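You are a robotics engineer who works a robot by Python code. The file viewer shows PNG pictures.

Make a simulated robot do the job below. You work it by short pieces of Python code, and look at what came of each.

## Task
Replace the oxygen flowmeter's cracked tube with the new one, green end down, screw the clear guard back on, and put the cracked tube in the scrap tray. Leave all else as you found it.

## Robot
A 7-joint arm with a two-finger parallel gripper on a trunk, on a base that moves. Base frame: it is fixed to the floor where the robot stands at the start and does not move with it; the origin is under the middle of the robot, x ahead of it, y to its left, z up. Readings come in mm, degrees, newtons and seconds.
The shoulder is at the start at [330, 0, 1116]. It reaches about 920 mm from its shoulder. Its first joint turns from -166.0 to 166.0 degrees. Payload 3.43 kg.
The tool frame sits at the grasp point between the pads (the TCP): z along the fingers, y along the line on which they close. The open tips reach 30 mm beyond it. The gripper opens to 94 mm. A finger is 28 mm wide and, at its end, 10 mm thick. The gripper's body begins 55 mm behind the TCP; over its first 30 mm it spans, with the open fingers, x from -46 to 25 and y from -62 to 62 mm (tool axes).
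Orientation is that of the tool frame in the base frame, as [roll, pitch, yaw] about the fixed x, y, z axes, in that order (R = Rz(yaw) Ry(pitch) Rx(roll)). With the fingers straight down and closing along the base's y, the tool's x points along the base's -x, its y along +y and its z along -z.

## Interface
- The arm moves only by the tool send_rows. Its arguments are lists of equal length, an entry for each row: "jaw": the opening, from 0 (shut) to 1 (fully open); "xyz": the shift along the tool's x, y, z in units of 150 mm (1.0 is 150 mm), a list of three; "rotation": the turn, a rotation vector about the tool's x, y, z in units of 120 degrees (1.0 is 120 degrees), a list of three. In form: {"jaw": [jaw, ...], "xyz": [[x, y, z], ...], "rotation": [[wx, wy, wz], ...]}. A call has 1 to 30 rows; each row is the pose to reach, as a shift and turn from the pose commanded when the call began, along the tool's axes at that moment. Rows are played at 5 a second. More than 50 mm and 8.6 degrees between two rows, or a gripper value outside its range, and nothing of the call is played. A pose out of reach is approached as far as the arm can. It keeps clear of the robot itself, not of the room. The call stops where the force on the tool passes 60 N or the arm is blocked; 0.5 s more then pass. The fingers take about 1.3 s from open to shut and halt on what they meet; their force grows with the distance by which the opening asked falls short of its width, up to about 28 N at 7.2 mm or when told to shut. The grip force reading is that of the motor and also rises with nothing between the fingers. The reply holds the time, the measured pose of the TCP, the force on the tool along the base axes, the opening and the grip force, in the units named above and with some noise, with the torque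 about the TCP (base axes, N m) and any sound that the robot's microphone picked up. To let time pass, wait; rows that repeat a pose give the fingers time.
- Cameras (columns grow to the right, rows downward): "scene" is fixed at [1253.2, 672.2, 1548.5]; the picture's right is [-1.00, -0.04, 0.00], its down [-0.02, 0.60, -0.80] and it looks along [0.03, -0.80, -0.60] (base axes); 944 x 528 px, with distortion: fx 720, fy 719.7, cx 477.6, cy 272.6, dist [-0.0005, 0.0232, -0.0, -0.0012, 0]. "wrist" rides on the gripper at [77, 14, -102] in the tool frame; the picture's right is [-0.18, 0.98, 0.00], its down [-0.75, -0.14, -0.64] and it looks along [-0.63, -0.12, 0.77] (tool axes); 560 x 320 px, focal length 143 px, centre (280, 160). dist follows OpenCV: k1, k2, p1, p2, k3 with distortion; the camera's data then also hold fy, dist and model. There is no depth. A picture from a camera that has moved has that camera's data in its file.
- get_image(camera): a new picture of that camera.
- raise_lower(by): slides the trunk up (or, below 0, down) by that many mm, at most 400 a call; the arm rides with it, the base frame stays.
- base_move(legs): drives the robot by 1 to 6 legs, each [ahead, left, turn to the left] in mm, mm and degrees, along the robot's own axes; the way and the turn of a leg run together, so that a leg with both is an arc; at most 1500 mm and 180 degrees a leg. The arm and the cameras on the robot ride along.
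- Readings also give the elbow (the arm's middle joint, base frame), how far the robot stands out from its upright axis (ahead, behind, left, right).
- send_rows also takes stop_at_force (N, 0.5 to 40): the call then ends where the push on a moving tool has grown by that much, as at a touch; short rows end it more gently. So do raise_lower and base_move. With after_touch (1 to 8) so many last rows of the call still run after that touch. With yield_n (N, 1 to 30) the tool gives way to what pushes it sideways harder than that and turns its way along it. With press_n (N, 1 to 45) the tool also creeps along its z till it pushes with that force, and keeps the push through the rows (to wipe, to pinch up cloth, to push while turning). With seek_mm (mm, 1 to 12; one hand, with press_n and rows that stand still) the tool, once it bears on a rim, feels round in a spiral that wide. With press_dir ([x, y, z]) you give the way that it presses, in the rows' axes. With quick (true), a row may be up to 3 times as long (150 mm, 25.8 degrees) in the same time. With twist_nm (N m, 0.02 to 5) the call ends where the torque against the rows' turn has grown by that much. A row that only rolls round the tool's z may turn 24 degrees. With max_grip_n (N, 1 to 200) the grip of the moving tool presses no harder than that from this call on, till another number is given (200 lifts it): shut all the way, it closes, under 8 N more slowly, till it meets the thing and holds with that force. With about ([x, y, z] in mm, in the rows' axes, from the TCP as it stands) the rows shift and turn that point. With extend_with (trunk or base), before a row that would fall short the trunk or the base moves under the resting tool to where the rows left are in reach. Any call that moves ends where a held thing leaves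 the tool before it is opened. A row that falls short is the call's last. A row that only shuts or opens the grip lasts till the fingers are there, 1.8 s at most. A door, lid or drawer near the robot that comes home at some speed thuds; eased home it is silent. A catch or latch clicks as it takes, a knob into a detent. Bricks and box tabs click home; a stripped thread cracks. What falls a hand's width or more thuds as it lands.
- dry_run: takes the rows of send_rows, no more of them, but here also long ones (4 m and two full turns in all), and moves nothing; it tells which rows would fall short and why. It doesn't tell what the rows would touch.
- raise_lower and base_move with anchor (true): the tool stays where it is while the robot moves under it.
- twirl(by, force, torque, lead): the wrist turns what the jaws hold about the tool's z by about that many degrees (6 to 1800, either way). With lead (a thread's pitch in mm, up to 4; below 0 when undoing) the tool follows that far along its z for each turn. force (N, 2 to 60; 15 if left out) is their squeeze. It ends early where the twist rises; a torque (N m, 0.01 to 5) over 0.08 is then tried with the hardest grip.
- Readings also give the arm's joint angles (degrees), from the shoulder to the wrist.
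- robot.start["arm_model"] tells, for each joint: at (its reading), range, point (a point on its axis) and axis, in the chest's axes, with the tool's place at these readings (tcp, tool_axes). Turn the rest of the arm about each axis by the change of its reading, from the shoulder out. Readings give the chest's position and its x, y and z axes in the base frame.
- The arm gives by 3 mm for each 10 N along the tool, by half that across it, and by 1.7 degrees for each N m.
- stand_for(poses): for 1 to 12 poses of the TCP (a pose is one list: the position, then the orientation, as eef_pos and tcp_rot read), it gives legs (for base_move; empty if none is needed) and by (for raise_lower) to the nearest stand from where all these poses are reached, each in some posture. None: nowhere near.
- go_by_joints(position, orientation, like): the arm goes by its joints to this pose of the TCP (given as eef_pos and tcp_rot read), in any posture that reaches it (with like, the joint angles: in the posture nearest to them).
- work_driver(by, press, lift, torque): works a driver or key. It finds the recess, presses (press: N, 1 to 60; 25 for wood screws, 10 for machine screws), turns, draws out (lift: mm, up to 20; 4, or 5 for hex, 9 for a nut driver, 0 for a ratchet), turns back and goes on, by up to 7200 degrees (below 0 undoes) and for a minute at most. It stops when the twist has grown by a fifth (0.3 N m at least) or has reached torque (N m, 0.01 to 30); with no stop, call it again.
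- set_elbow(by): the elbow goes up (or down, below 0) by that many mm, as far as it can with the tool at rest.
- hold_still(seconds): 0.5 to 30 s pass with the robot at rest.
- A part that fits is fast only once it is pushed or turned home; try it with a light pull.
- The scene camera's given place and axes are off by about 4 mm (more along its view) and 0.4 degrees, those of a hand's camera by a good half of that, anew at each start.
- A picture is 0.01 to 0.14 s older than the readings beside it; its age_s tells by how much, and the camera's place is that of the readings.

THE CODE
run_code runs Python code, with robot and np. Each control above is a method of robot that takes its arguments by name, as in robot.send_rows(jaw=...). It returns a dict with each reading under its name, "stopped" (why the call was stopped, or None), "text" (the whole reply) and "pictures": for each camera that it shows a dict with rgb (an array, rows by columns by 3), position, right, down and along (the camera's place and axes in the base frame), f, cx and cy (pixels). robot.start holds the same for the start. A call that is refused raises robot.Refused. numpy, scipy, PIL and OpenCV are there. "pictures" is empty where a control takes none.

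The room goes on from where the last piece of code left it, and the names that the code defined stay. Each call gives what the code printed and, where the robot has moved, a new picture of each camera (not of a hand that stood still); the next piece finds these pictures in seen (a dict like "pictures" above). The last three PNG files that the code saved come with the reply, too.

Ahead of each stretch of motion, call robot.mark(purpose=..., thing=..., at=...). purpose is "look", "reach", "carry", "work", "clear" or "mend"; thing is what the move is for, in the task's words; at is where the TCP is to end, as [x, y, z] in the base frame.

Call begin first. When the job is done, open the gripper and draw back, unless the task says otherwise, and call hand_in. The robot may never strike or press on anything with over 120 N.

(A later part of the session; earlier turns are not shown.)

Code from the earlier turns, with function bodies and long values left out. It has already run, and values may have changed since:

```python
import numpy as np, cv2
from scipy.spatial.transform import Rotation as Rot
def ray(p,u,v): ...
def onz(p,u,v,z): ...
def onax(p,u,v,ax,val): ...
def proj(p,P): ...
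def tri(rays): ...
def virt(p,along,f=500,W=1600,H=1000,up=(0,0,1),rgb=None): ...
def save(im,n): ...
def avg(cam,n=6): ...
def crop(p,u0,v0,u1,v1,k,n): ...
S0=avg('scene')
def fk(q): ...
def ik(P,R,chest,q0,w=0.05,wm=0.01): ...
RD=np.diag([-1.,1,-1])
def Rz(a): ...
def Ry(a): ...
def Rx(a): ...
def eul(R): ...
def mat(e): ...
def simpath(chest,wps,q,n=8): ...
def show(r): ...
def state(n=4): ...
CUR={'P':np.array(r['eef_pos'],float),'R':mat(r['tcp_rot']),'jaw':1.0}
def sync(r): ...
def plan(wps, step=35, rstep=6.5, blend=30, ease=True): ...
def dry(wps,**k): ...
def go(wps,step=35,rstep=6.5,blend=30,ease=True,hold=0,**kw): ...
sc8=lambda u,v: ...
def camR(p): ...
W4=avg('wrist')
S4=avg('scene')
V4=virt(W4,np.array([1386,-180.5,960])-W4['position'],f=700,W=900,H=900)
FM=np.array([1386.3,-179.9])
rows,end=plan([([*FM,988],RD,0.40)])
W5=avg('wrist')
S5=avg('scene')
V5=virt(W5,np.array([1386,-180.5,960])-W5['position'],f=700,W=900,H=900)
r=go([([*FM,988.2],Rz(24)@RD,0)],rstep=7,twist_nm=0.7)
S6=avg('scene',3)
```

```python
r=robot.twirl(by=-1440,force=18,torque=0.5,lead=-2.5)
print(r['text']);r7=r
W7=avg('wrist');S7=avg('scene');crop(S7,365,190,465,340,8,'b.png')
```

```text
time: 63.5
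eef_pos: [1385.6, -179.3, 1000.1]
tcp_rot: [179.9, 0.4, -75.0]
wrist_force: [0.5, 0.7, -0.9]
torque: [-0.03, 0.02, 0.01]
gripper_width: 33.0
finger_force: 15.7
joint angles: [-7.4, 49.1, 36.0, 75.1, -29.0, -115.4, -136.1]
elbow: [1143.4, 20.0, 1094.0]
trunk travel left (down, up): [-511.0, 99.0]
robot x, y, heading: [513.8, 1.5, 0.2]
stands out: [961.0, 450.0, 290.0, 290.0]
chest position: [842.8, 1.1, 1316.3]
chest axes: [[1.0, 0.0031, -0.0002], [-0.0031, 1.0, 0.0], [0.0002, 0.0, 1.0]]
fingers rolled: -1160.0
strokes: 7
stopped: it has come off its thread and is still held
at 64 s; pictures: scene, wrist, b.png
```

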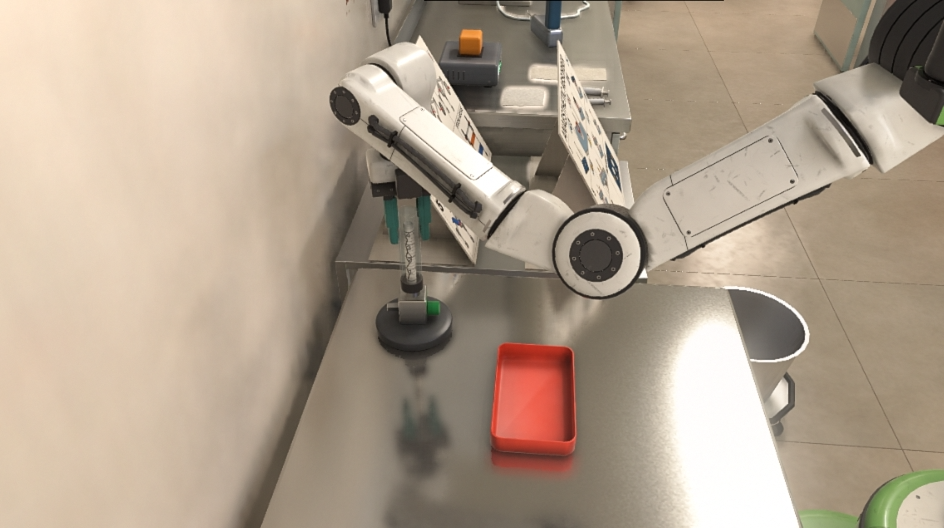

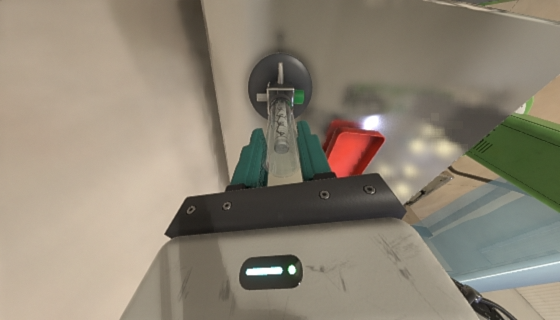

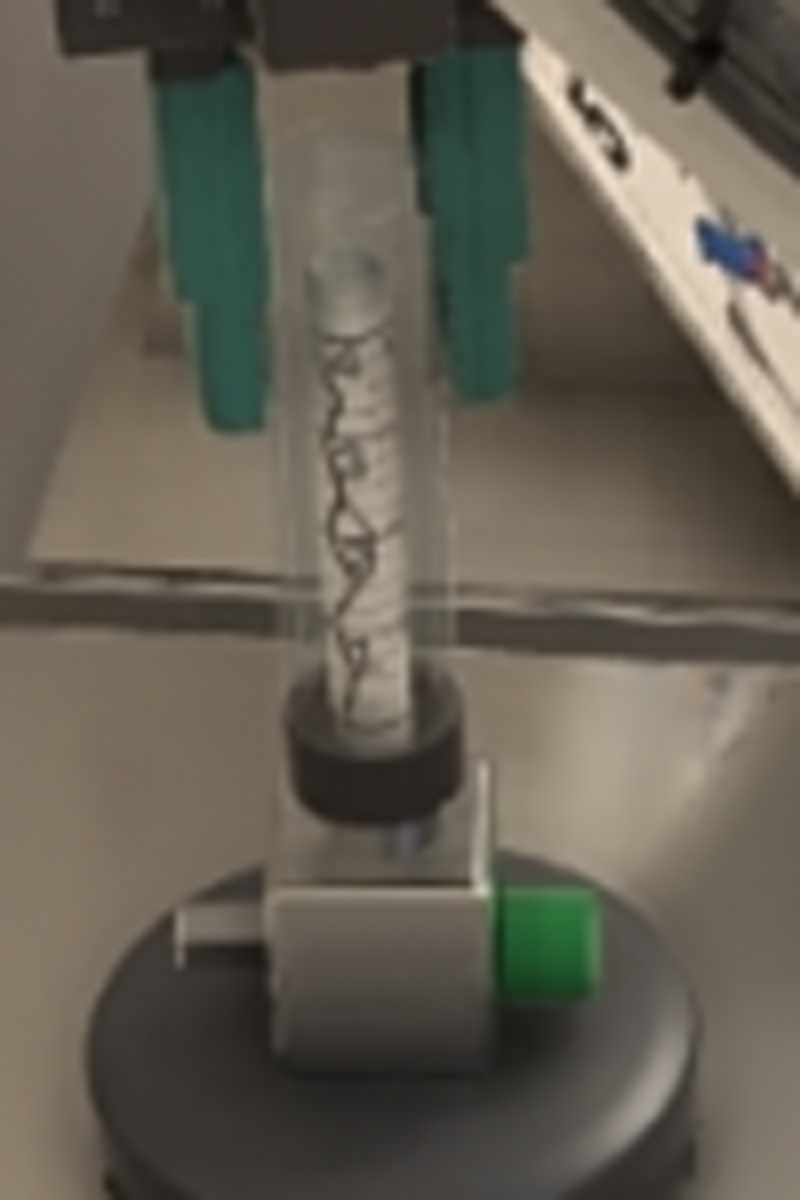

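```python
c8=lambda u,v:(365+u/8-.5,190+v/8-.5)
print('collar bottom seated',onax(S5,*c8(382,872),1,-180+16.5),'body top front',onax(S5,*c8(380,890),1,-160),'collar top front',onax(S5,*c8(378,810),1,-163.5),'neck top',onax(S5,*c8(376,765),1,-180))
print('disc bottom',onax(S0,*sc8(360,1170),1,-120),'tube top',onax(S0,*sc8(307,153),1,-180))
sync(r7);CUR['jaw']=0
RG_=Rz(105)@RD
dry([([1385.7,-179.7,1140],RG_,0),([1395,-20,1140],RG_,0),([1395,-20,925],RG_,0)],step=40)
chest=np.array(r7['chest position']);q=np.array(r7['joint angles'])
def side(psi,th,top=True):
    return Rz(psi)@Ry(-th)@(Rz(180) if top else np.eye(3))@RD
for top in (True,False):
  simpath(chest,[('lift',[1386,-180,1140],RG_),('park',[1395,-20,922],RG_ if top else RD),('up',[1390,-20,1000],RG_ if top else RD),
     ('pre',[1330,-124,970],side(-45,75,top)),('tube',[1372,-166,950],side(-45,75,top)),('tray',[1200,-40,832],side(-90,-15,top)),('new',[1068,300,930],side(-90,0,top)),('ins',[1387,-180,1000],side(-90,0,top))],q)
```

```text
collar bottom seated [1383.91 -163.5   874.28] body top front [1383.98 -160.    872.78] collar top front [1383.86 -163.5   889.01] neck top [1386.22 -180.    886.75]
disc bottom [1379.18 -120.    808.8 ] tube top [1385.31 -180.    996.53]
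15 every row is in reach
lift [ -15.   72.   56.   73.  -61. -115. -151.] err 0.0 elbow [1198.   64. 1223.]
park [ -32.   47.   52.   74.  -36. -104. -124.] err 0.0 elbow [1101.  128. 1079.]
up [ -30.   49.   45.   81.  -36. -115. -125.] err 0.0 elbow [1113.  128. 1093.]
pre [ -29.   -2.   22.  102.  -64.  -58. -112.] err 0.0 elbow [869.   0. 945.]
tube [ -17.    4.   19.   92.  -65.  -48. -112.] err 0.0 elbow [907.   9. 949.]
tray [ -13.    1.   19.  114.   16. -115.  -88.] err 0.0 elbow [884.  -1. 946.]
new [-164.  -38.   81.  129.   42. -115.   16.] err 2.0 elbow [1067.  -25. 1020.]
ins [-122.  -66.   98.   93.   66.  -99.  -58.] err 0.0 elbow [1056. -267. 1171.]
lift [ -15.   72.   56.   73.  -61. -115. -151.] err 0.0 elbow [1198.   64. 1223.]
park [-37.  56.  70.  71. -52. -95. -27.] err 0.0 elbow [1117.  160. 1120.]
up [ -35.   55.   57.   79.  -47. -109.  -26.] err 0.0 elbow [1120.  155. 1121.]
pre [-69.  -4.  59. 102. -63. -61.  69.] err 0.1 elbow [870. -17. 945.]
tube [-44.   6.  49.  91. -67. -45.  66.] err 0.0 elbow [910.  28. 951.]
tray [ -42.    1.   48.  113.   16. -115.   91.] err 0.0 elbow [885.   2. 946.]
new [-156.  -19.   84.  125.   21. -115.  172.] err 45.1 elbow [966. -13. 965.]
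ins [-123.  -64.  101.   93.   64. -101.  121.] err 35.5 elbow [1056. -261. 1160.]
at 64 s; pictures: scene, wrist
```

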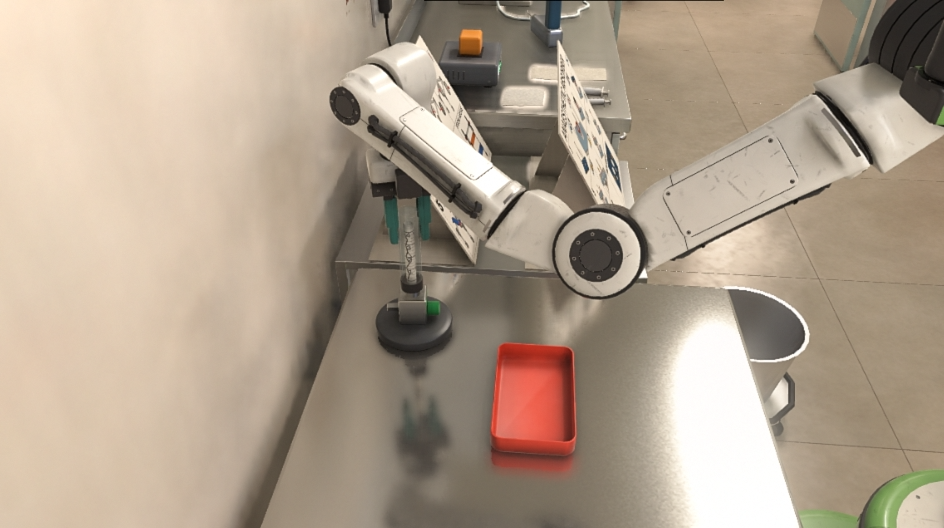

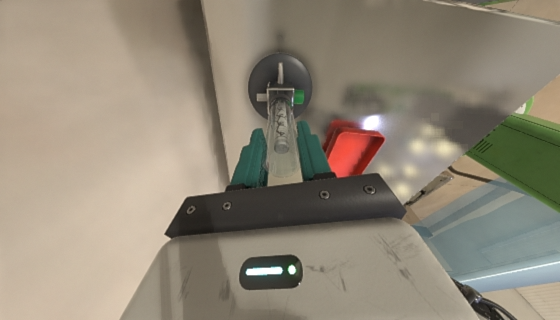

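```python
robot.mark(purpose='carry',thing='clear guard',at=[1395,-20,922])
r=go([([1385.7,-179.8,1128],RG_,0)],step=12,stop_at_force=8)
S8=avg('scene',3);crop(S8,365,130,465,340,5,'b.png')
```

```text
time: 69.2 | eef_pos: [1386.7, -180.0, 1128.5] | tcp_rot: [179.7, 0.0, -75.1] | wrist_force: [-0.2, 0.2, -0.8] | torque: [0.01, 0.01, -0.01] | gripper_width: 33.0 | finger_force: 15.2 | joint angles: [-14.8, 71.3, 56.4, 73.4, -60.0, -114.4, -151.2] | elbow: [1196.2, 67.4, 1216.3] | joints allow a turn about the tool's z of: [320.0, -20.0] |  | stopped: None {}
at 69 s; pictures: scene, wrist, b.png
```

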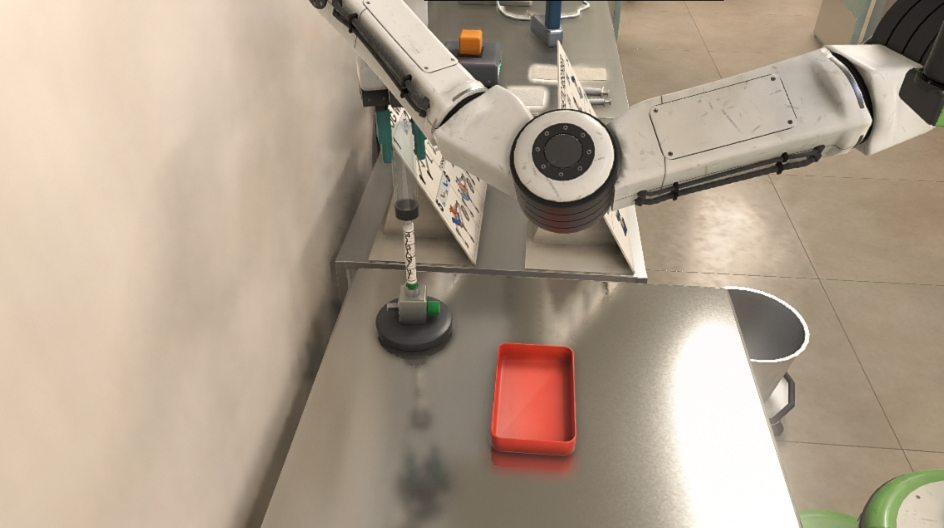

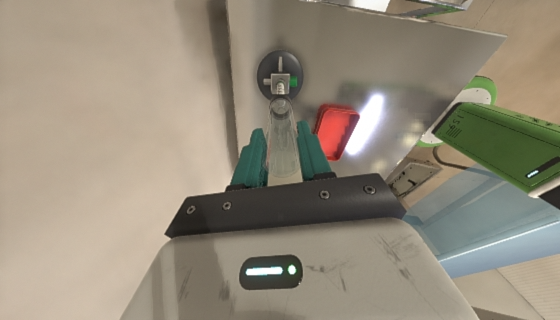

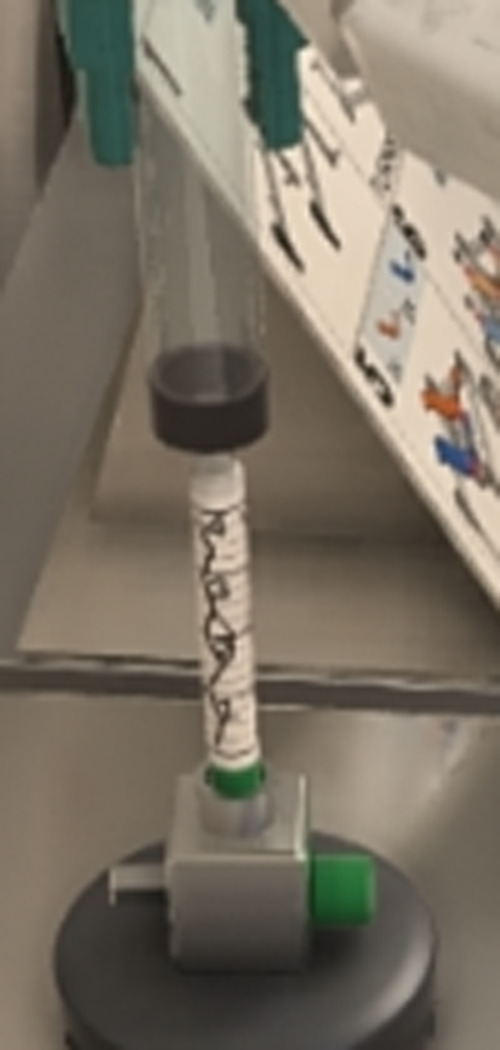

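```python
PK=np.array([1405,-20.])
r=go([([1392,-120,1130],RG_,0),([*PK,1050],RG_,0),([*PK,934],RG_,0)],step=35,blend=45)
r=go([([*PK,914],RG_,0)],step=2,ease=False,stop_at_force=3);r9=r
S9=avg('scene',3);crop(S9,330,260,450,440,5,'b.png')
```

```text
time: 71.9 | eef_pos: [1404.3, -20.7, 932.6] | tcp_rot: [179.7, 0.0, -75.1] | wrist_force: [-0.5, 0.2, -0.3] | torque: [-0.02, 0.02, 0.01] | gripper_width: 33.0 | finger_force: 15.6 | joint angles: [-36.1, 63.1, 78.3, 68.7, -60.9, -90.5, -134.6] | elbow: [1132.8, 168.8, 1157.2] | joints allow a turn about the tool's z of: [310.0, -40.0] |  | stopped: None {}
time: 74.4 | eef_pos: [1405.3, -20.2, 921.3] | tcp_rot: [179.6, -0.1, -75.1] | wrist_force: [-1.1, -0.3, 1.8] | torque: [0.02, 0.02, 0.0] | gripper_width: 33.0 | finger_force: 15.5 | joint angles: [-35.4, 62.1, 78.1, 67.0, -60.1, -89.3, -133.7] | elbow: [1133.2, 163.6, 1151.4] | joints allow a turn about the tool's z of: [310.0, -40.0] |  | stopped: stopped in row 10: the force on the tool changed by as much as was asked; the commanded pose now lies on the row's line, as far along as the tool got {}
at 74 s; pictures: scene, wrist, b.png
```

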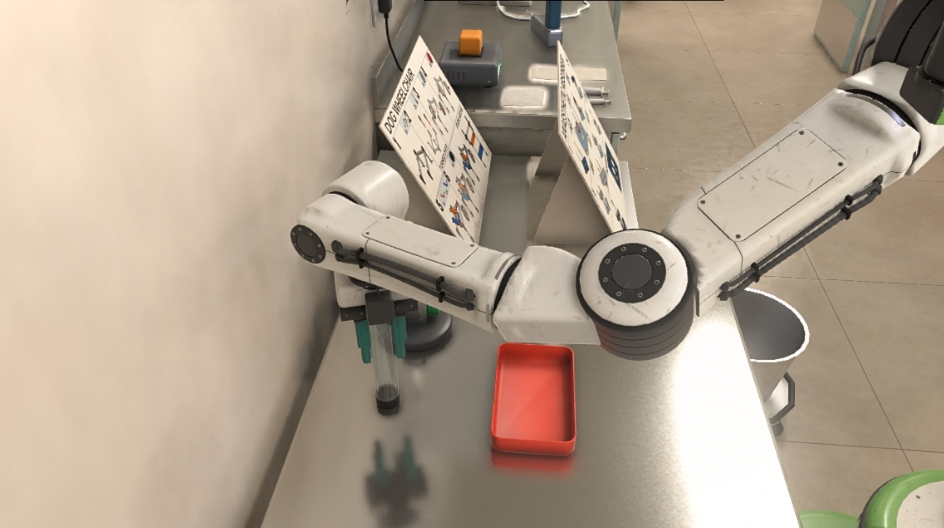

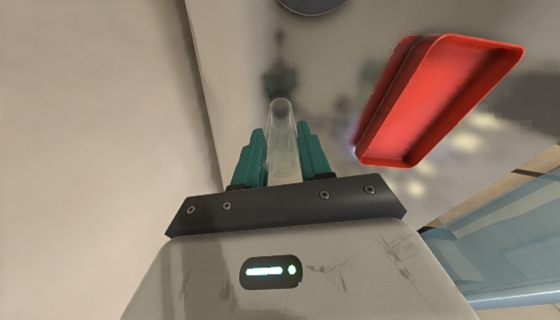

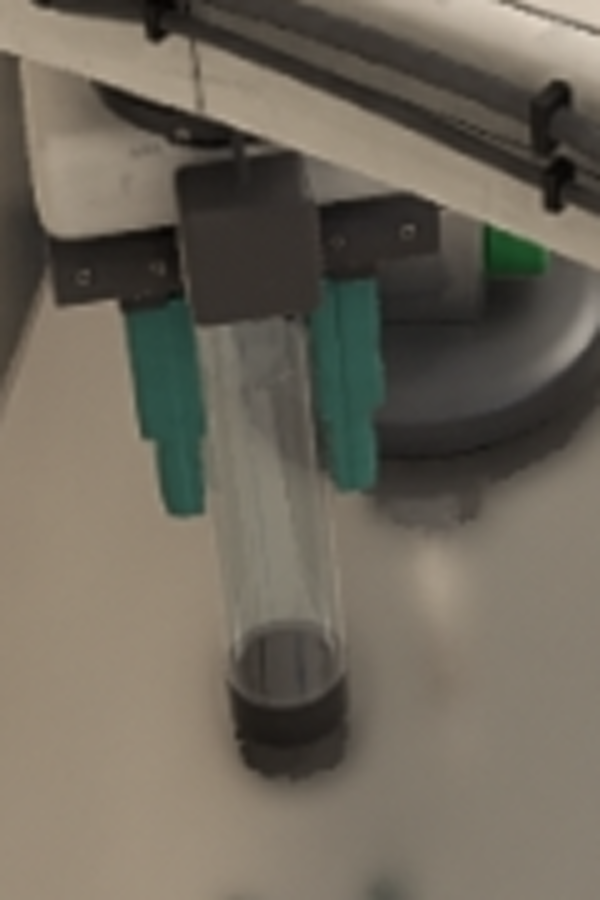

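```python
W9=avg('wrist')
print('tray rim',[onz(W9,u,v,832).round() for u,v in [(437,33),(526,47),(413,168),(357,163)]])
def sim2(chest,wps,q,n=6):
    P,R,_=fk(q);P=P+chest;out=[];tr=0;em=0;ez=1e9
    for name,P1,R1 in wps:
        P1=np.array(P1,float);rv=Rot.from_matrix(R1@R.T).as_rotvec()
        for s in np.linspace(0,1,n+1)[1:]:
            q1,e=ik(P+(P1-P)*s,Rot.from_rotvec(rv*s).as_matrix()@R,chest,q,wm=0.006);em=max(em,e);tr+=np.abs(q1-q).sum();q=q1
            ez=min(ez,fk(q)[2][3][2]+chest[2])
        P,R=P1,R1;out.append((name,q.round().astype(int).tolist()))
    return round(tr),round(em,1),round(ez),out
q=np.array(r9['joint angles'])
for psi,th,psi2 in [(-45,75,-90),(-45,60,-80),(-20,60,-75),(0,60,-70),(0,70,70),(20,70,75),(-60,60,-90)]:
  for top in (True,False):
    R1=side(psi,th,top);R2=side(psi2,th-90,top);G=np.array([1386,-180,955.])
    o=sim2(chest,[('up',[1405,-20,990],RG_),('pre',G-R1[:,2]*75,R1),('tube',G-R1[:,2]*18,R1),('lift',G-R1[:,2]*18+[0,0,35],R1),('tray',np.array([1200,-28,815])-R2[:,2]*18,R2),('up',[1190,0,960],side(psi2,0,top)),('new',[1068,300,980],side(psi2,0,top))],q)
    print(psi,th,psi2,top,o[:3],[x for x in o[3] if x[0] in('tube','tray','new')])
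```

```text
tray rim [array([1256., -117.,  832.]), array([1153., -113.,  832.]), array([1154.,   62.,  832.]), array([1262.,   58.,  832.])]
-45 75 -90 True (810, np.float64(0.0), 945) [('tube', [-51, 9, 58, 92, -67, -43, -118]), ('tray', [-65, 23, 87, 109, -10, -115, -114]), ('new', [-115, 56, 87, 114, -60, -106, -84])]
-45 75 -90 False (1030, np.float64(0.3), 1152) [('tube', [-50, 67, 112, 108, 18, -19, -84]), ('tray', [-17, 94, 147, 98, -81, -48, 5]), ('new', [-90, 114, 139, 113, -100, -38, 83])]
-45 60 -80 True (744, np.float64(0.0), 961) [('tube', [-47, 18, 57, 98, -48, -56, -144]), ('tray', [-42, 47, 97, 95, -34, -115, -154]), ('new', [-115, 59, 89, 114, -62, -103, -95])]
-45 60 -80 False (987, np.float64(0.1), 1152) [('tube', [-43, 79, 112, 104, -18, -22, -63]), ('tray', [-10, 90, 147, 89, -90, -63, 1]), ('new', [-91, 113, 137, 113, -99, -40, 73])]
-20 60 -75 True (1167, np.float64(0.6), 945) [('tube', [-28, 6, 39, 110, -12, -56, -172]), ('tray', [79, 13, -76, 108, 45, -115, -91]), ('new', [12, 48, -95, 134, 55, -115, 11])]
-20 60 -75 False (876, np.float64(0.0), 1152) [('tube', [-38, 73, 109, 112, -6, -58, -84]), ('tray', [-22, 80, 131, 88, -78, -80, 1]), ('new', [-101, 102, 123, 113, -89, -55, 66])]
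0 60 -70 True (1260, np.float64(1.1), 950) [('tube', [95, 28, -98, 113, 14, -49, -164]), ('tray', [78, 15, -77, 107, 48, -115, -93]), ('new', [12, 48, -95, 134, 55, -115, 6])]
0 60 -70 False (813, np.float64(0.0), 1152) [('tube', [-27, 73, 108, 109, -7, -82, -98]), ('tray', [-27, 74, 123, 87, -73, -88, 0]), ('new', [-105, 95, 116, 113, -84, -64, 62])]
0 70 70 True (920, np.float64(15.9), 945) [('tube', [-76, -25, 75, 111, 10, -34, -166]), ('tray', [-128, -66, 55, 116, 54, -93, -172]), ('new', [-164, -47, 83, 136, 53, -114, -136])]
0 70 70 False (741, np.float64(0.0), 1032) [('tube', [-24, 74, 115, 109, 4, -87, -107]), ('tray', [-74, 41, 97, 96, -60, -88, -95]), ('new', [-114, 64, 92, 114, -65, -98, -68])]
20 70 75 True (1299, np.float64(0.7), 953) [('tube', [94, 55, -114, 106, 34, -11, -164]), ('tray', [36, 85, -141, 118, 63, -69, -162]), ('new', [5, 86, -114, 135, 70, -77, -122])]
20 70 75 False (750, np.float64(0.0), 1019) [('tube', [-12, 73, 111, 98, -6, -104, -115]), ('tray', [-76, 37, 96, 97, -57, -90, -98]), ('new', [-115, 60, 89, 114, -63, -102, -71])]
-60 60 -90 True (700, np.float64(0.1), 983) [('tube', [-43, 23, 54, 89, -65, -62, -126]), ('tray', [-44, 46, 99, 99, -28, -115, -144]), ('new', [-115, 58, 88, 114, -61, -104, -85])]
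-60 60 -90 False (1070, np.float64(0.3), 1152) [('tube', [-38, 88, 121, 95, -27, 1, -58]), ('tray', [-11, 89, 145, 92, -82, -66, 3]), ('new', [-93, 112, 135, 113, -97, -42, 82])]
at 74 s; pictures: none, as the robot has not moved
```

```python
CUR['P']=np.array([1405.,-20,921.3]);CUR['R']=RG_
R1=side(-55,65);G=np.array([1386,-179.8,955.]);R2=side(-90,-22)
TC=np.array([1206,-28.])
def dry_long(wps):
    X=np.array([np.r_[CUR['R'].T@(np.array(P,float)-CUR['P']),np.degrees(Rot.from_matrix(CUR['R'].T@R).as_rotvec()),j] for P,R,j in wps])
    print(robot.dry_run(jaw=X[:,6].tolist(),xyz=(X[:,:3]/150).tolist(),rotation=(X[:,3:6]/120).tolist())['text'])
dry_long([([*PK,990],RG_,.55),(G-R1[:,2]*75,R1,.45),(G-R1[:,2]*18,R1,.4),(G-R1[:,2]*18+[0,0,45],R1,.4),([1206,-65,900],R2,.4),([1206,-65,835],R2,.4),([1200,-60,930],R2,.4),([1068,300,980],side(-90,0),.4),([1068,300,925],side(-90,0),.4),([1068,300,990],side(-90,0),.4),([1386,-180,1030],side(-90,0),.4)])
```

```text
every row is in reach
at 74 s; pictures: scene, wrist
```

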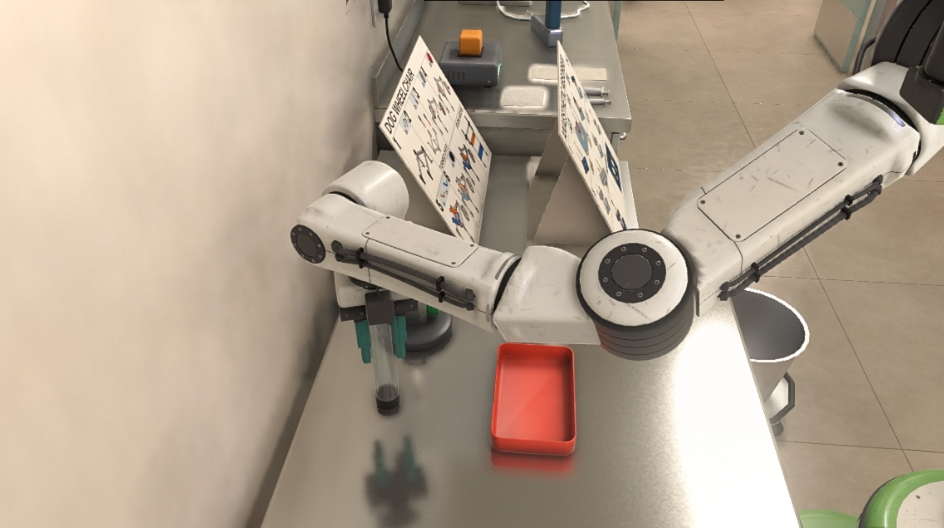

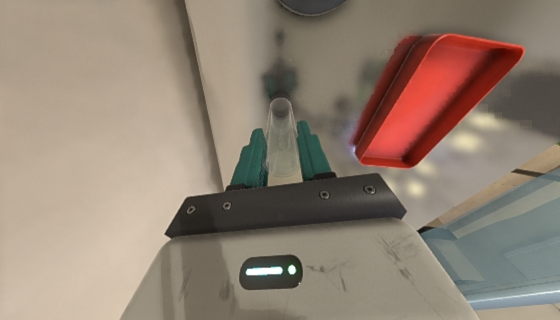

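```python
def elbow_clear(P,R,X):
    W=np.array(P)-R[:,2]*205;S=chest;d=np.linalg.norm(W-S);u=(W-S)/d;l1=373;l2=330
    a=(l1*l1-l2*l2+d*d)/(2*d);rad=np.sqrt(l1*l1-a*a);C=S+a*u
    v=np.array(X)-C;h=v@u;return np.hypot(h,np.linalg.norm(v-h*u)-rad)
cl=[elbow_clear(P,R,[1068,300,936]) for P,R in [(G-R1[:,2]*75,R1),([1206,-65,835],R2),([1376,-72,990],side(-65,32))]];print(cl)
assert min(cl)>125
robot.mark(purpose='clear',thing='clear guard',at=[1405,-20,985])
r=robot.send_rows(jaw=[0.56],xyz=[[0,0,0]],rotation=[[0,0,0]]);CUR['jaw']=0.56;show(r)
Wpk=avg('wrist');rpk=r
robot.mark(purpose='reach',thing='cracked tube',at=(G-R1[:,2]*18).round().tolist())
r=go([([*PK,995],RG_,.56),(G-R1[:,2]*75,R1,.42)],step=30,rstep=7,blend=22)
W10=avg('wrist');S10=avg('scene',3);r10=r
V10=virt(W10,G-W10['position'],f=900,W=900,H=900);save(V10['rgb'],'a.png');print(proj(V10,[*FM,990]),proj(V10,[*FM,880]))
```

```text
[np.float64(163.98409420905944), np.float64(186.36366290955166), np.float64(177.97679323786147)]
{'stopped': None, 'time': 75.4, 'eef_pos': [1405.1, -21.3, 919.8], 'tcp_rot': [179.6, 0.0, -75.1], 'wrist_force': [-0.7, -0.1, -0.5], 'torque': [-0.03, -0.01, -0.01], 'gripper_width': 52.8, 'finger_force': 0.1, 'joint angles': [-35.6, 62.1, 78.2, 67.2, -60.0, -89.4, -133.8], 'elbow': [1132.7, 166.9, 1150.6]}
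time: 78.8 | eef_pos: [1348.6, -124.5, 984.1] | tcp_rot: [-179.9, -64.8, -54.8] | wrist_force: [0.0, -0.4, -0.6] | torque: [0.02, 0.01, -0.02] | gripper_width: 39.9 | finger_force: 0.1 | joint angles: [-64.7, 23.0, 73.1, 98.9, -68.6, -57.1, -129.8] | elbow: [940.2, 125.2, 981.5] | joints allow a turn about the tool's z of: [310.0, -40.0] |  | stopped: None {}
[449.14 321.62] [449.43 631.44]
at 79 s; pictures: scene, wrist, a.png
```

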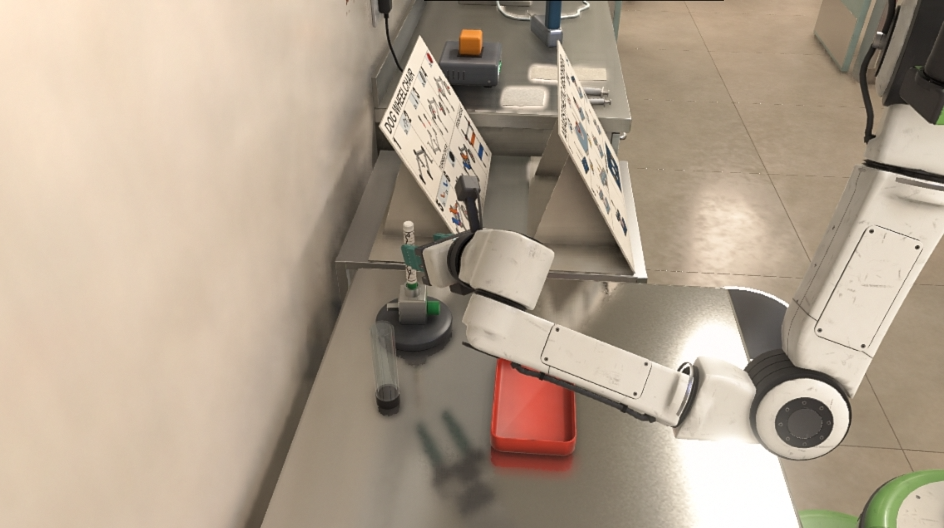

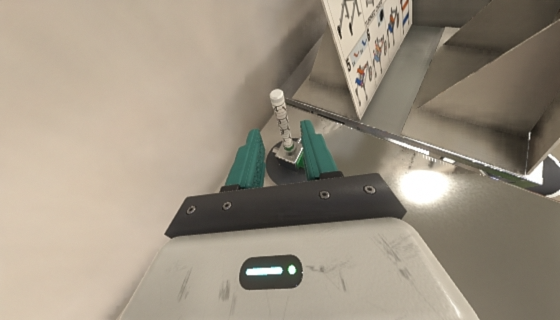

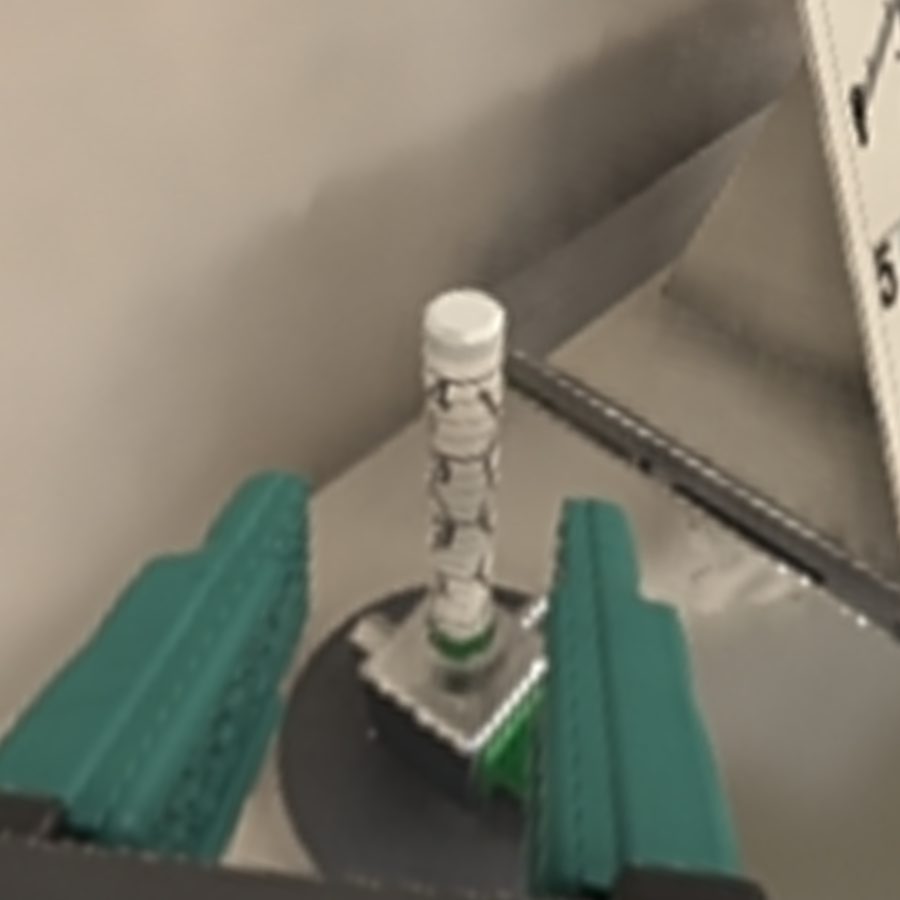

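```python
_p=robot.start['pictures']['wrist'];_R=mat(robot.start['tcp_rot'])
CT=_R.T@(_p['position']-robot.start['eef_pos']);CR=_R.T@camR(_p)
def toolpose(p):
    R=camR(p)@CR.T;return p['position']-R@CT,R
def intool(p,X):
    P,R=toolpose(p);return R.T@(np.array(X)-P)
print('gripped guard, tube top in tool',intool(W5,onz(V5,446,365,990)),toolpose(W5)[0])
X=onz(V10,464,318,990);print(X,intool(W10,X));X=onz(V10,461,630,881);print(X,intool(W10,X))
P,R=toolpose(W10);print(P,eul(R))
for dy in(-20,20):print(proj(V10,P+R@[14,dy,30]))
print('target in tool',intool(W10,G-R1[:,2]*18), 'cmd in tool',intool(W10,CUR['P']))
V7=virt(W7,np.array([1386,-180,960])-W7['position'],f=700,W=900,H=900);save(V7['rgb'],'a.png');print(proj(V7,[*FM,990]))
```

```text
gripped guard, tube top in tool [-0.31  0.08 -3.11] [1385.43 -179.81  986.89]
[1384.94 -182.49  990.  ] [34.6   1.24 59.33]
[1383.85 -181.9   881.  ] [-64.48   1.55 104.78]
[1346.49 -125.89  983.98] [179.69 -64.77 -54.5 ]
[313.44 475.19]
[556.44 496.45]
target in tool [ 2.2  -1.3  54.81] cmd in tool [ 1.97 -1.44 -2.19]
[451.59 375.11]
at 79 s; pictures: a.png
```

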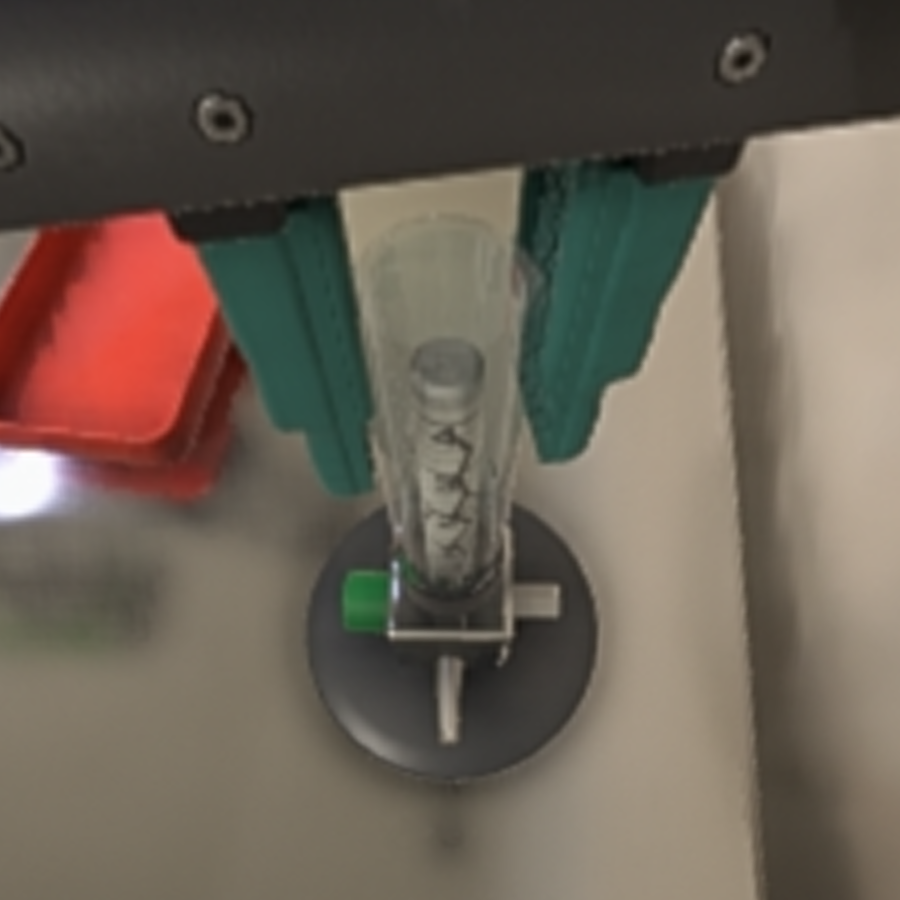

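```python
PG=CUR['P']+R1@[0.5,1.2,57]
r=go([(PG,R1,.30)],step=18)
Wt=avg('wrist',3);Vt=virt(Wt,G-Wt['position'],f=900,W=900,H=900);save(Vt['rgb'],'a.png')
P,R=toolpose(Wt);print(P,proj(Vt,P+R@[0,0,18]),proj(Vt,P+R@[0,0,18]+[0,0,35]))
```

```text
time: 80.1 | eef_pos: [1375.9, -167.7, 962.8] | tcp_rot: [179.7, -64.7, -54.7] | wrist_force: [-0.4, -0.9, 0.5] | torque: [0.01, -0.03, 0.03] | gripper_width: 29.0 | finger_force: 0.1 | joint angles: [-52.6, 25.4, 69.4, 90.7, -68.6, -49.5, -130.0] | elbow: [974.3, 117.4, 985.1] | joints allow a turn about the tool's z of: [310.0, -40.0] |  | stopped: None {}
[1375.19 -167.68  962.22] [461.82 452.9 ] [464.88 304.99]
at 80 s; pictures: scene, wrist, a.png
```

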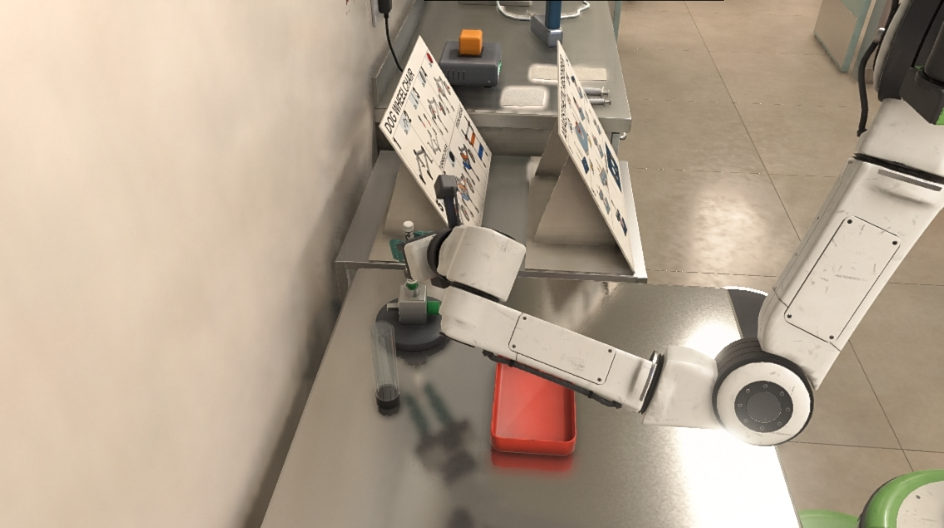

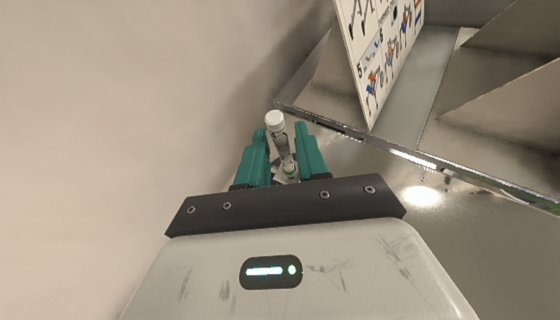

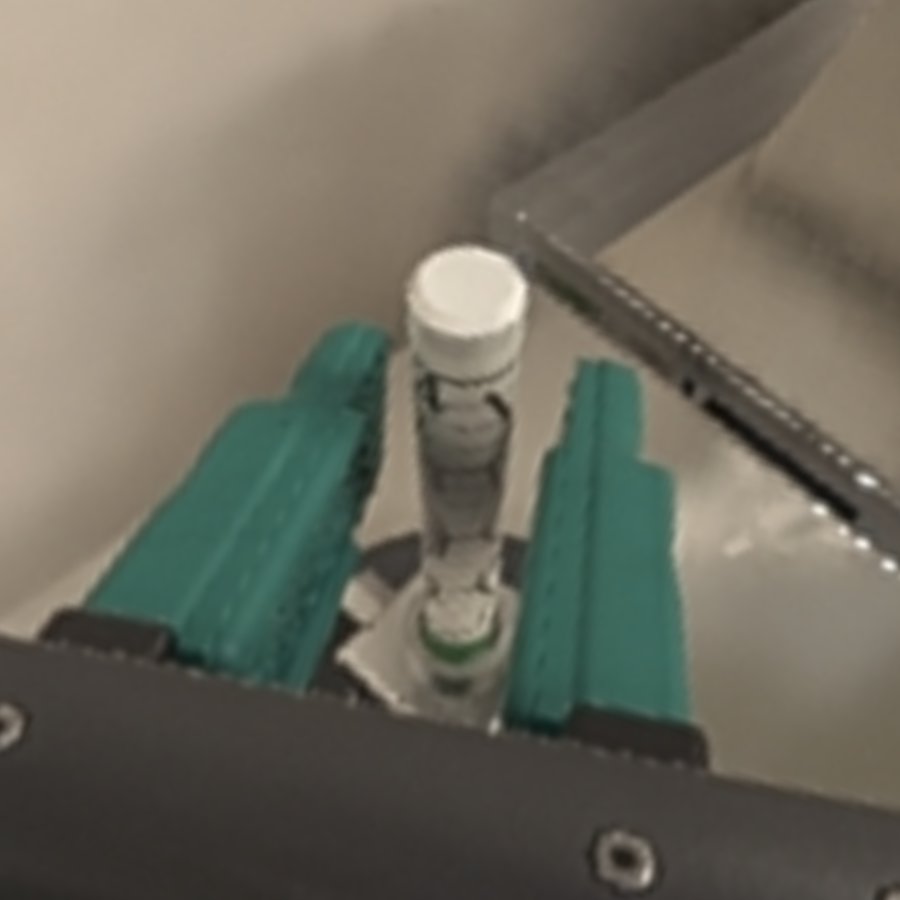

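```python
r=robot.send_rows(jaw=[0],xyz=[[0,0,0]],rotation=[[0,0,0]],max_grip_n=10);CUR['jaw']=0;show(r);rg=r
robot.mark(purpose='work',thing='cracked tube',at=(PG+[0,0,40]).round().tolist())
r=go([(PG+[0,0,40],R1,0)],step=5,stop_at_force=12);r11=r
W11=avg('wrist');S11=avg('scene');crop(S11,365,180,465,330,8,'b.png')
V11=virt(W11,np.array([*FM,900])-W11['position'],f=1200,W=900,H=900);save(V11['rgb'],'a.png')
```

```text
{'stopped': None, 'time': 82.0, 'eef_pos': [1375.9, -167.4, 962.8], 'tcp_rot': [-179.7, -64.6, -55.0], 'wrist_force': [-0.6, 2.1, 1.2], 'torque': [0.02, 0.01, -0.02], 'gripper_width': 13.5, 'finger_force': 8.2, 'joint angles': [-52.7, 25.2, 69.3, 90.8, -68.5, -49.4, -129.8], 'elbow': [972.6, 118.5, 987.5]}
time: 84.5 | eef_pos: [1376.6, -166.8, 1000.6] | tcp_rot: [-179.8, -64.7, -55.0] | wrist_force: [0.3, -0.7, -0.6] | torque: [0.03, 0.03, -0.02] | gripper_width: 13.5 | finger_force: 8.1 | joint angles: [-51.7, 28.3, 68.1, 95.4, -66.7, -51.9, -137.1] | elbow: [986.5, 130.7, 996.4] | joints allow a turn about the tool's z of: [320.0, -40.0] |  | stopped: None {'heard': 'pop'}
at 85 s; pictures: scene, wrist, b.png, a.png
```

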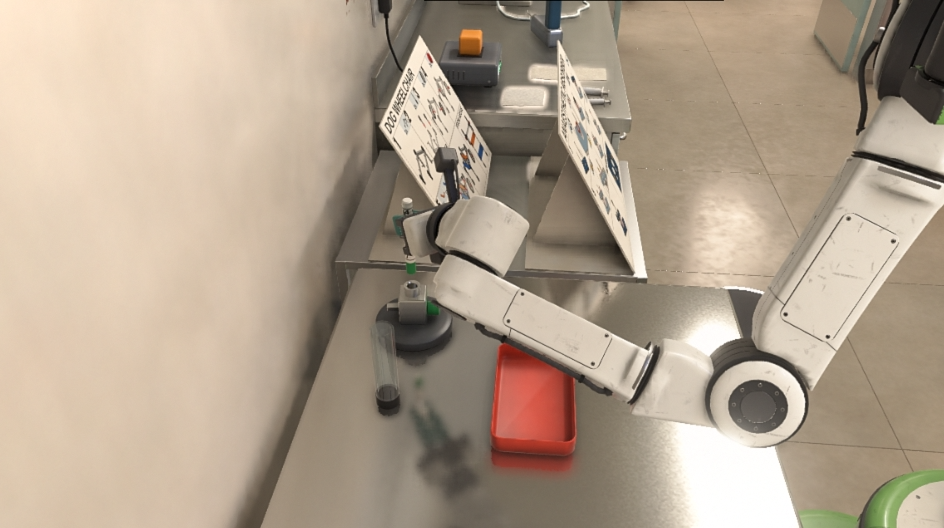

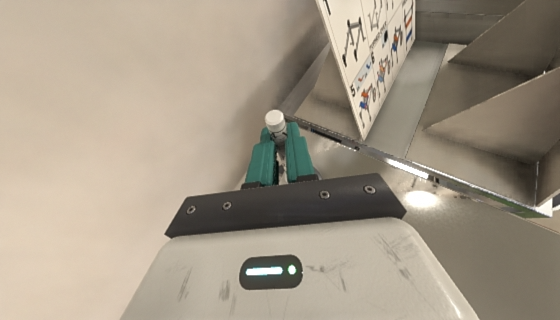

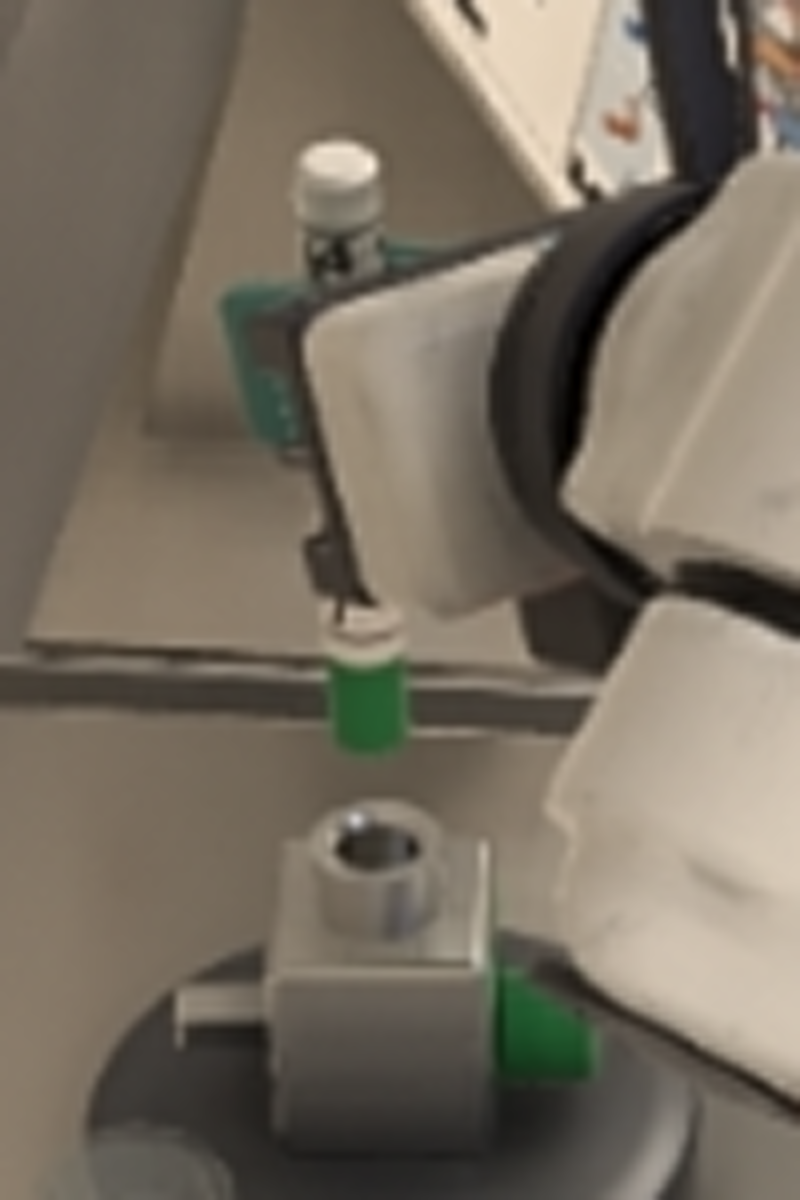

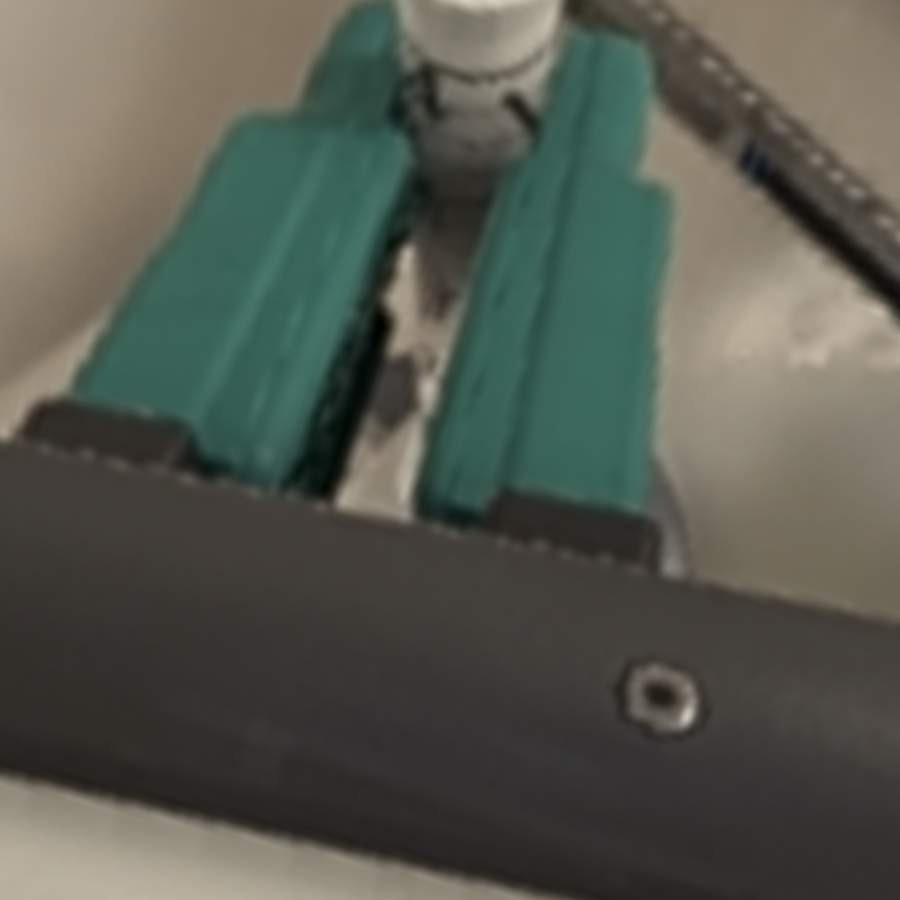

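```python
c11=lambda u,v:(365+u/8-.5,180+v/8-.5)
a=onax(S11,*c11(340,163),1,-180.5);b=onax(S11,*c11(370,731),1,-180.5);c=onax(S11,*c11(377,841),1,-180.5);print(a,b,c,a-b)
L=a[2]-b[2]
R2=side(-91,-22)
ax=R2@R1.T@[0,0,1];print('axis',ax)
mid=np.array([1205,-28,818.])       # tube middle above the tray floor
gp=mid+ax*(L/2-36);PT=gp-R2[:,2]*19
print('TCP',PT,'tip corners',[PT+R2@[dx,0,30] for dx in(-14,14)],'ends',mid+ax*L/2,mid-ax*L/2,'body',[PT+R2@[dx,0,-55] for dx in(-46,25)],'cam',PT+R2@[100,14,-85])
wps=[([1290,-140,1000],side(-68,38),0),(PT+[0,0,85],R2,0),(PT+[0,0,12],R2,0)]
rows,_=plan(wps,step=35,rstep=7.5,blend=40)
for x,w in zip(rows['xyz'],rows['rotation']):
    P=CUR['P']+CUR['R']@np.array(x)*150;R=CUR['R']@Rot.from_rotvec(np.radians(np.array(w)*120)).as_matrix()
    print(P.round(),(P+R@[0,0,19]-R@R1.T@[0,0,L-36]).round())
dry(wps,step=35,rstep=7.5,blend=40)
```

```text
[1384.33 -180.5  1035.16] [1385.95 -180.5   913.06] [1386.06 -180.5   887.32] [ -1.62   0.   122.1 ]
axis [-0.02 -1.    0.05]
TCP [1204.44  -60.13  836.93] tip corners [array([1204.86,  -35.91,  814.36]), array([1204.41,  -61.87,  803.87])] ends [1203.94  -88.96  821.2 ] [1206.06   32.96  814.8 ] body [array([1204.82,  -38.08,  905.15]), array([1203.68, -103.9 ,  878.56])] cam [1188.27 -184.42  878.28]
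[1367. -165. 1003.] [1375. -175.  908.]
[1350. -159. 1002.] [1353. -162.  907.]
[1329. -152. 1001.] [1326. -145.  906.]
[1308. -145. 1000.] [1301. -128.  907.]
[1290. -138.  996.] [1280. -110.  906.]
[1278. -129.  989.] [1267.  -90.  902.]
[1268. -119.  980.] [1257.  -70.  899.]
[1258. -110.  971.] [1248.  -50.  897.]
[1248. -101.  962.] [1239.  -32.  895.]
[1238.  -91.  953.] [1231.  -15.  895.]
[1228.  -82.  943.] [1223.    1.  896.]
[1218.  -73.  934.] [1215.   15.  897.]
[1208.  -63.  918.] [1208.   29.  892.]
[1204.  -60.  884.] [1206.   33.  862.]
[1204.  -60.  861.] [1206.   33.  838.]
[1204.  -60.  849.] [1206.   33.  827.]
16 every row is in reach
at 85 s; pictures: scene, wrist
```

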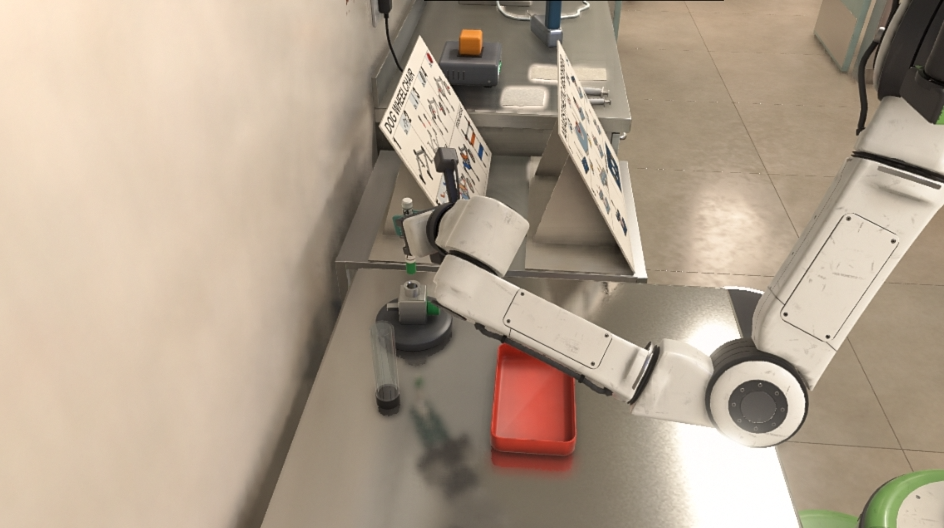

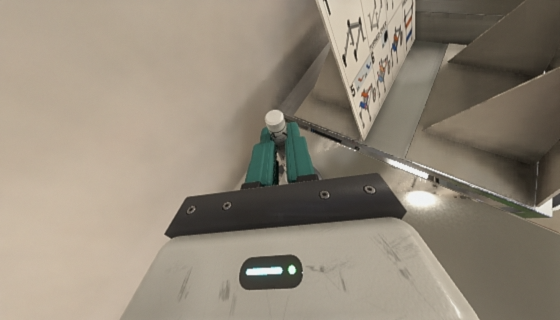

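```python
robot.mark(purpose='carry',thing='cracked tube',at=PT.round().tolist())
r=go(wps,step=35,rstep=7.5,blend=40)
assert r['stopped'] is None and np.linalg.norm(np.array(r['eef_pos'])-CUR['P'])<7
r=go([(PT+[0,0,-2],R2,0)],step=2,ease=False,stop_at_force=2.5);r12=r
S12=avg('scene',3);crop(S12,470,320,600,470,6,'b.png')
W12=avg('wrist',3);save(virt(W12,mid-W12['position'],f=600,W=900,H=900)['rgb'],'a.png')
```

```text
time: 88.3 | eef_pos: [1204.1, -60.4, 848.0] | tcp_rot: [179.7, 22.3, -91.1] | wrist_force: [0.2, 0.2, 0.2] | torque: [0.03, 0.01, 0.02] | gripper_width: 13.5 | finger_force: 8.2 | joint angles: [-39.4, 57.6, 104.5, 99.3, -46.2, -103.3, -154.8] | elbow: [1104.9, 170.1, 1109.8] | joints allow a turn about the tool's z of: [340.0, -30.0] |  | stopped: None {}
time: 90.4 | eef_pos: [1204.3, -60.5, 836.4] | tcp_rot: [179.7, 22.2, -91.0] | wrist_force: [0.6, 0.2, 2.1] | torque: [-0.02, 0.0, 0.05] | gripper_width: 13.5 | finger_force: 8.0 | joint angles: [-39.3, 56.7, 105.0, 98.0, -45.2, -102.2, -154.2] | elbow: [1100.8, 164.3, 1106.2] | joints allow a turn about the tool's z of: [340.0, -30.0] |  | stopped: stopped in row 8: the force on the tool changed by as much as was asked; the commanded pose now lies on the row's line, as far along as the tool got {}
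at 90 s; pictures: scene, wrist, b.png, a.png
```

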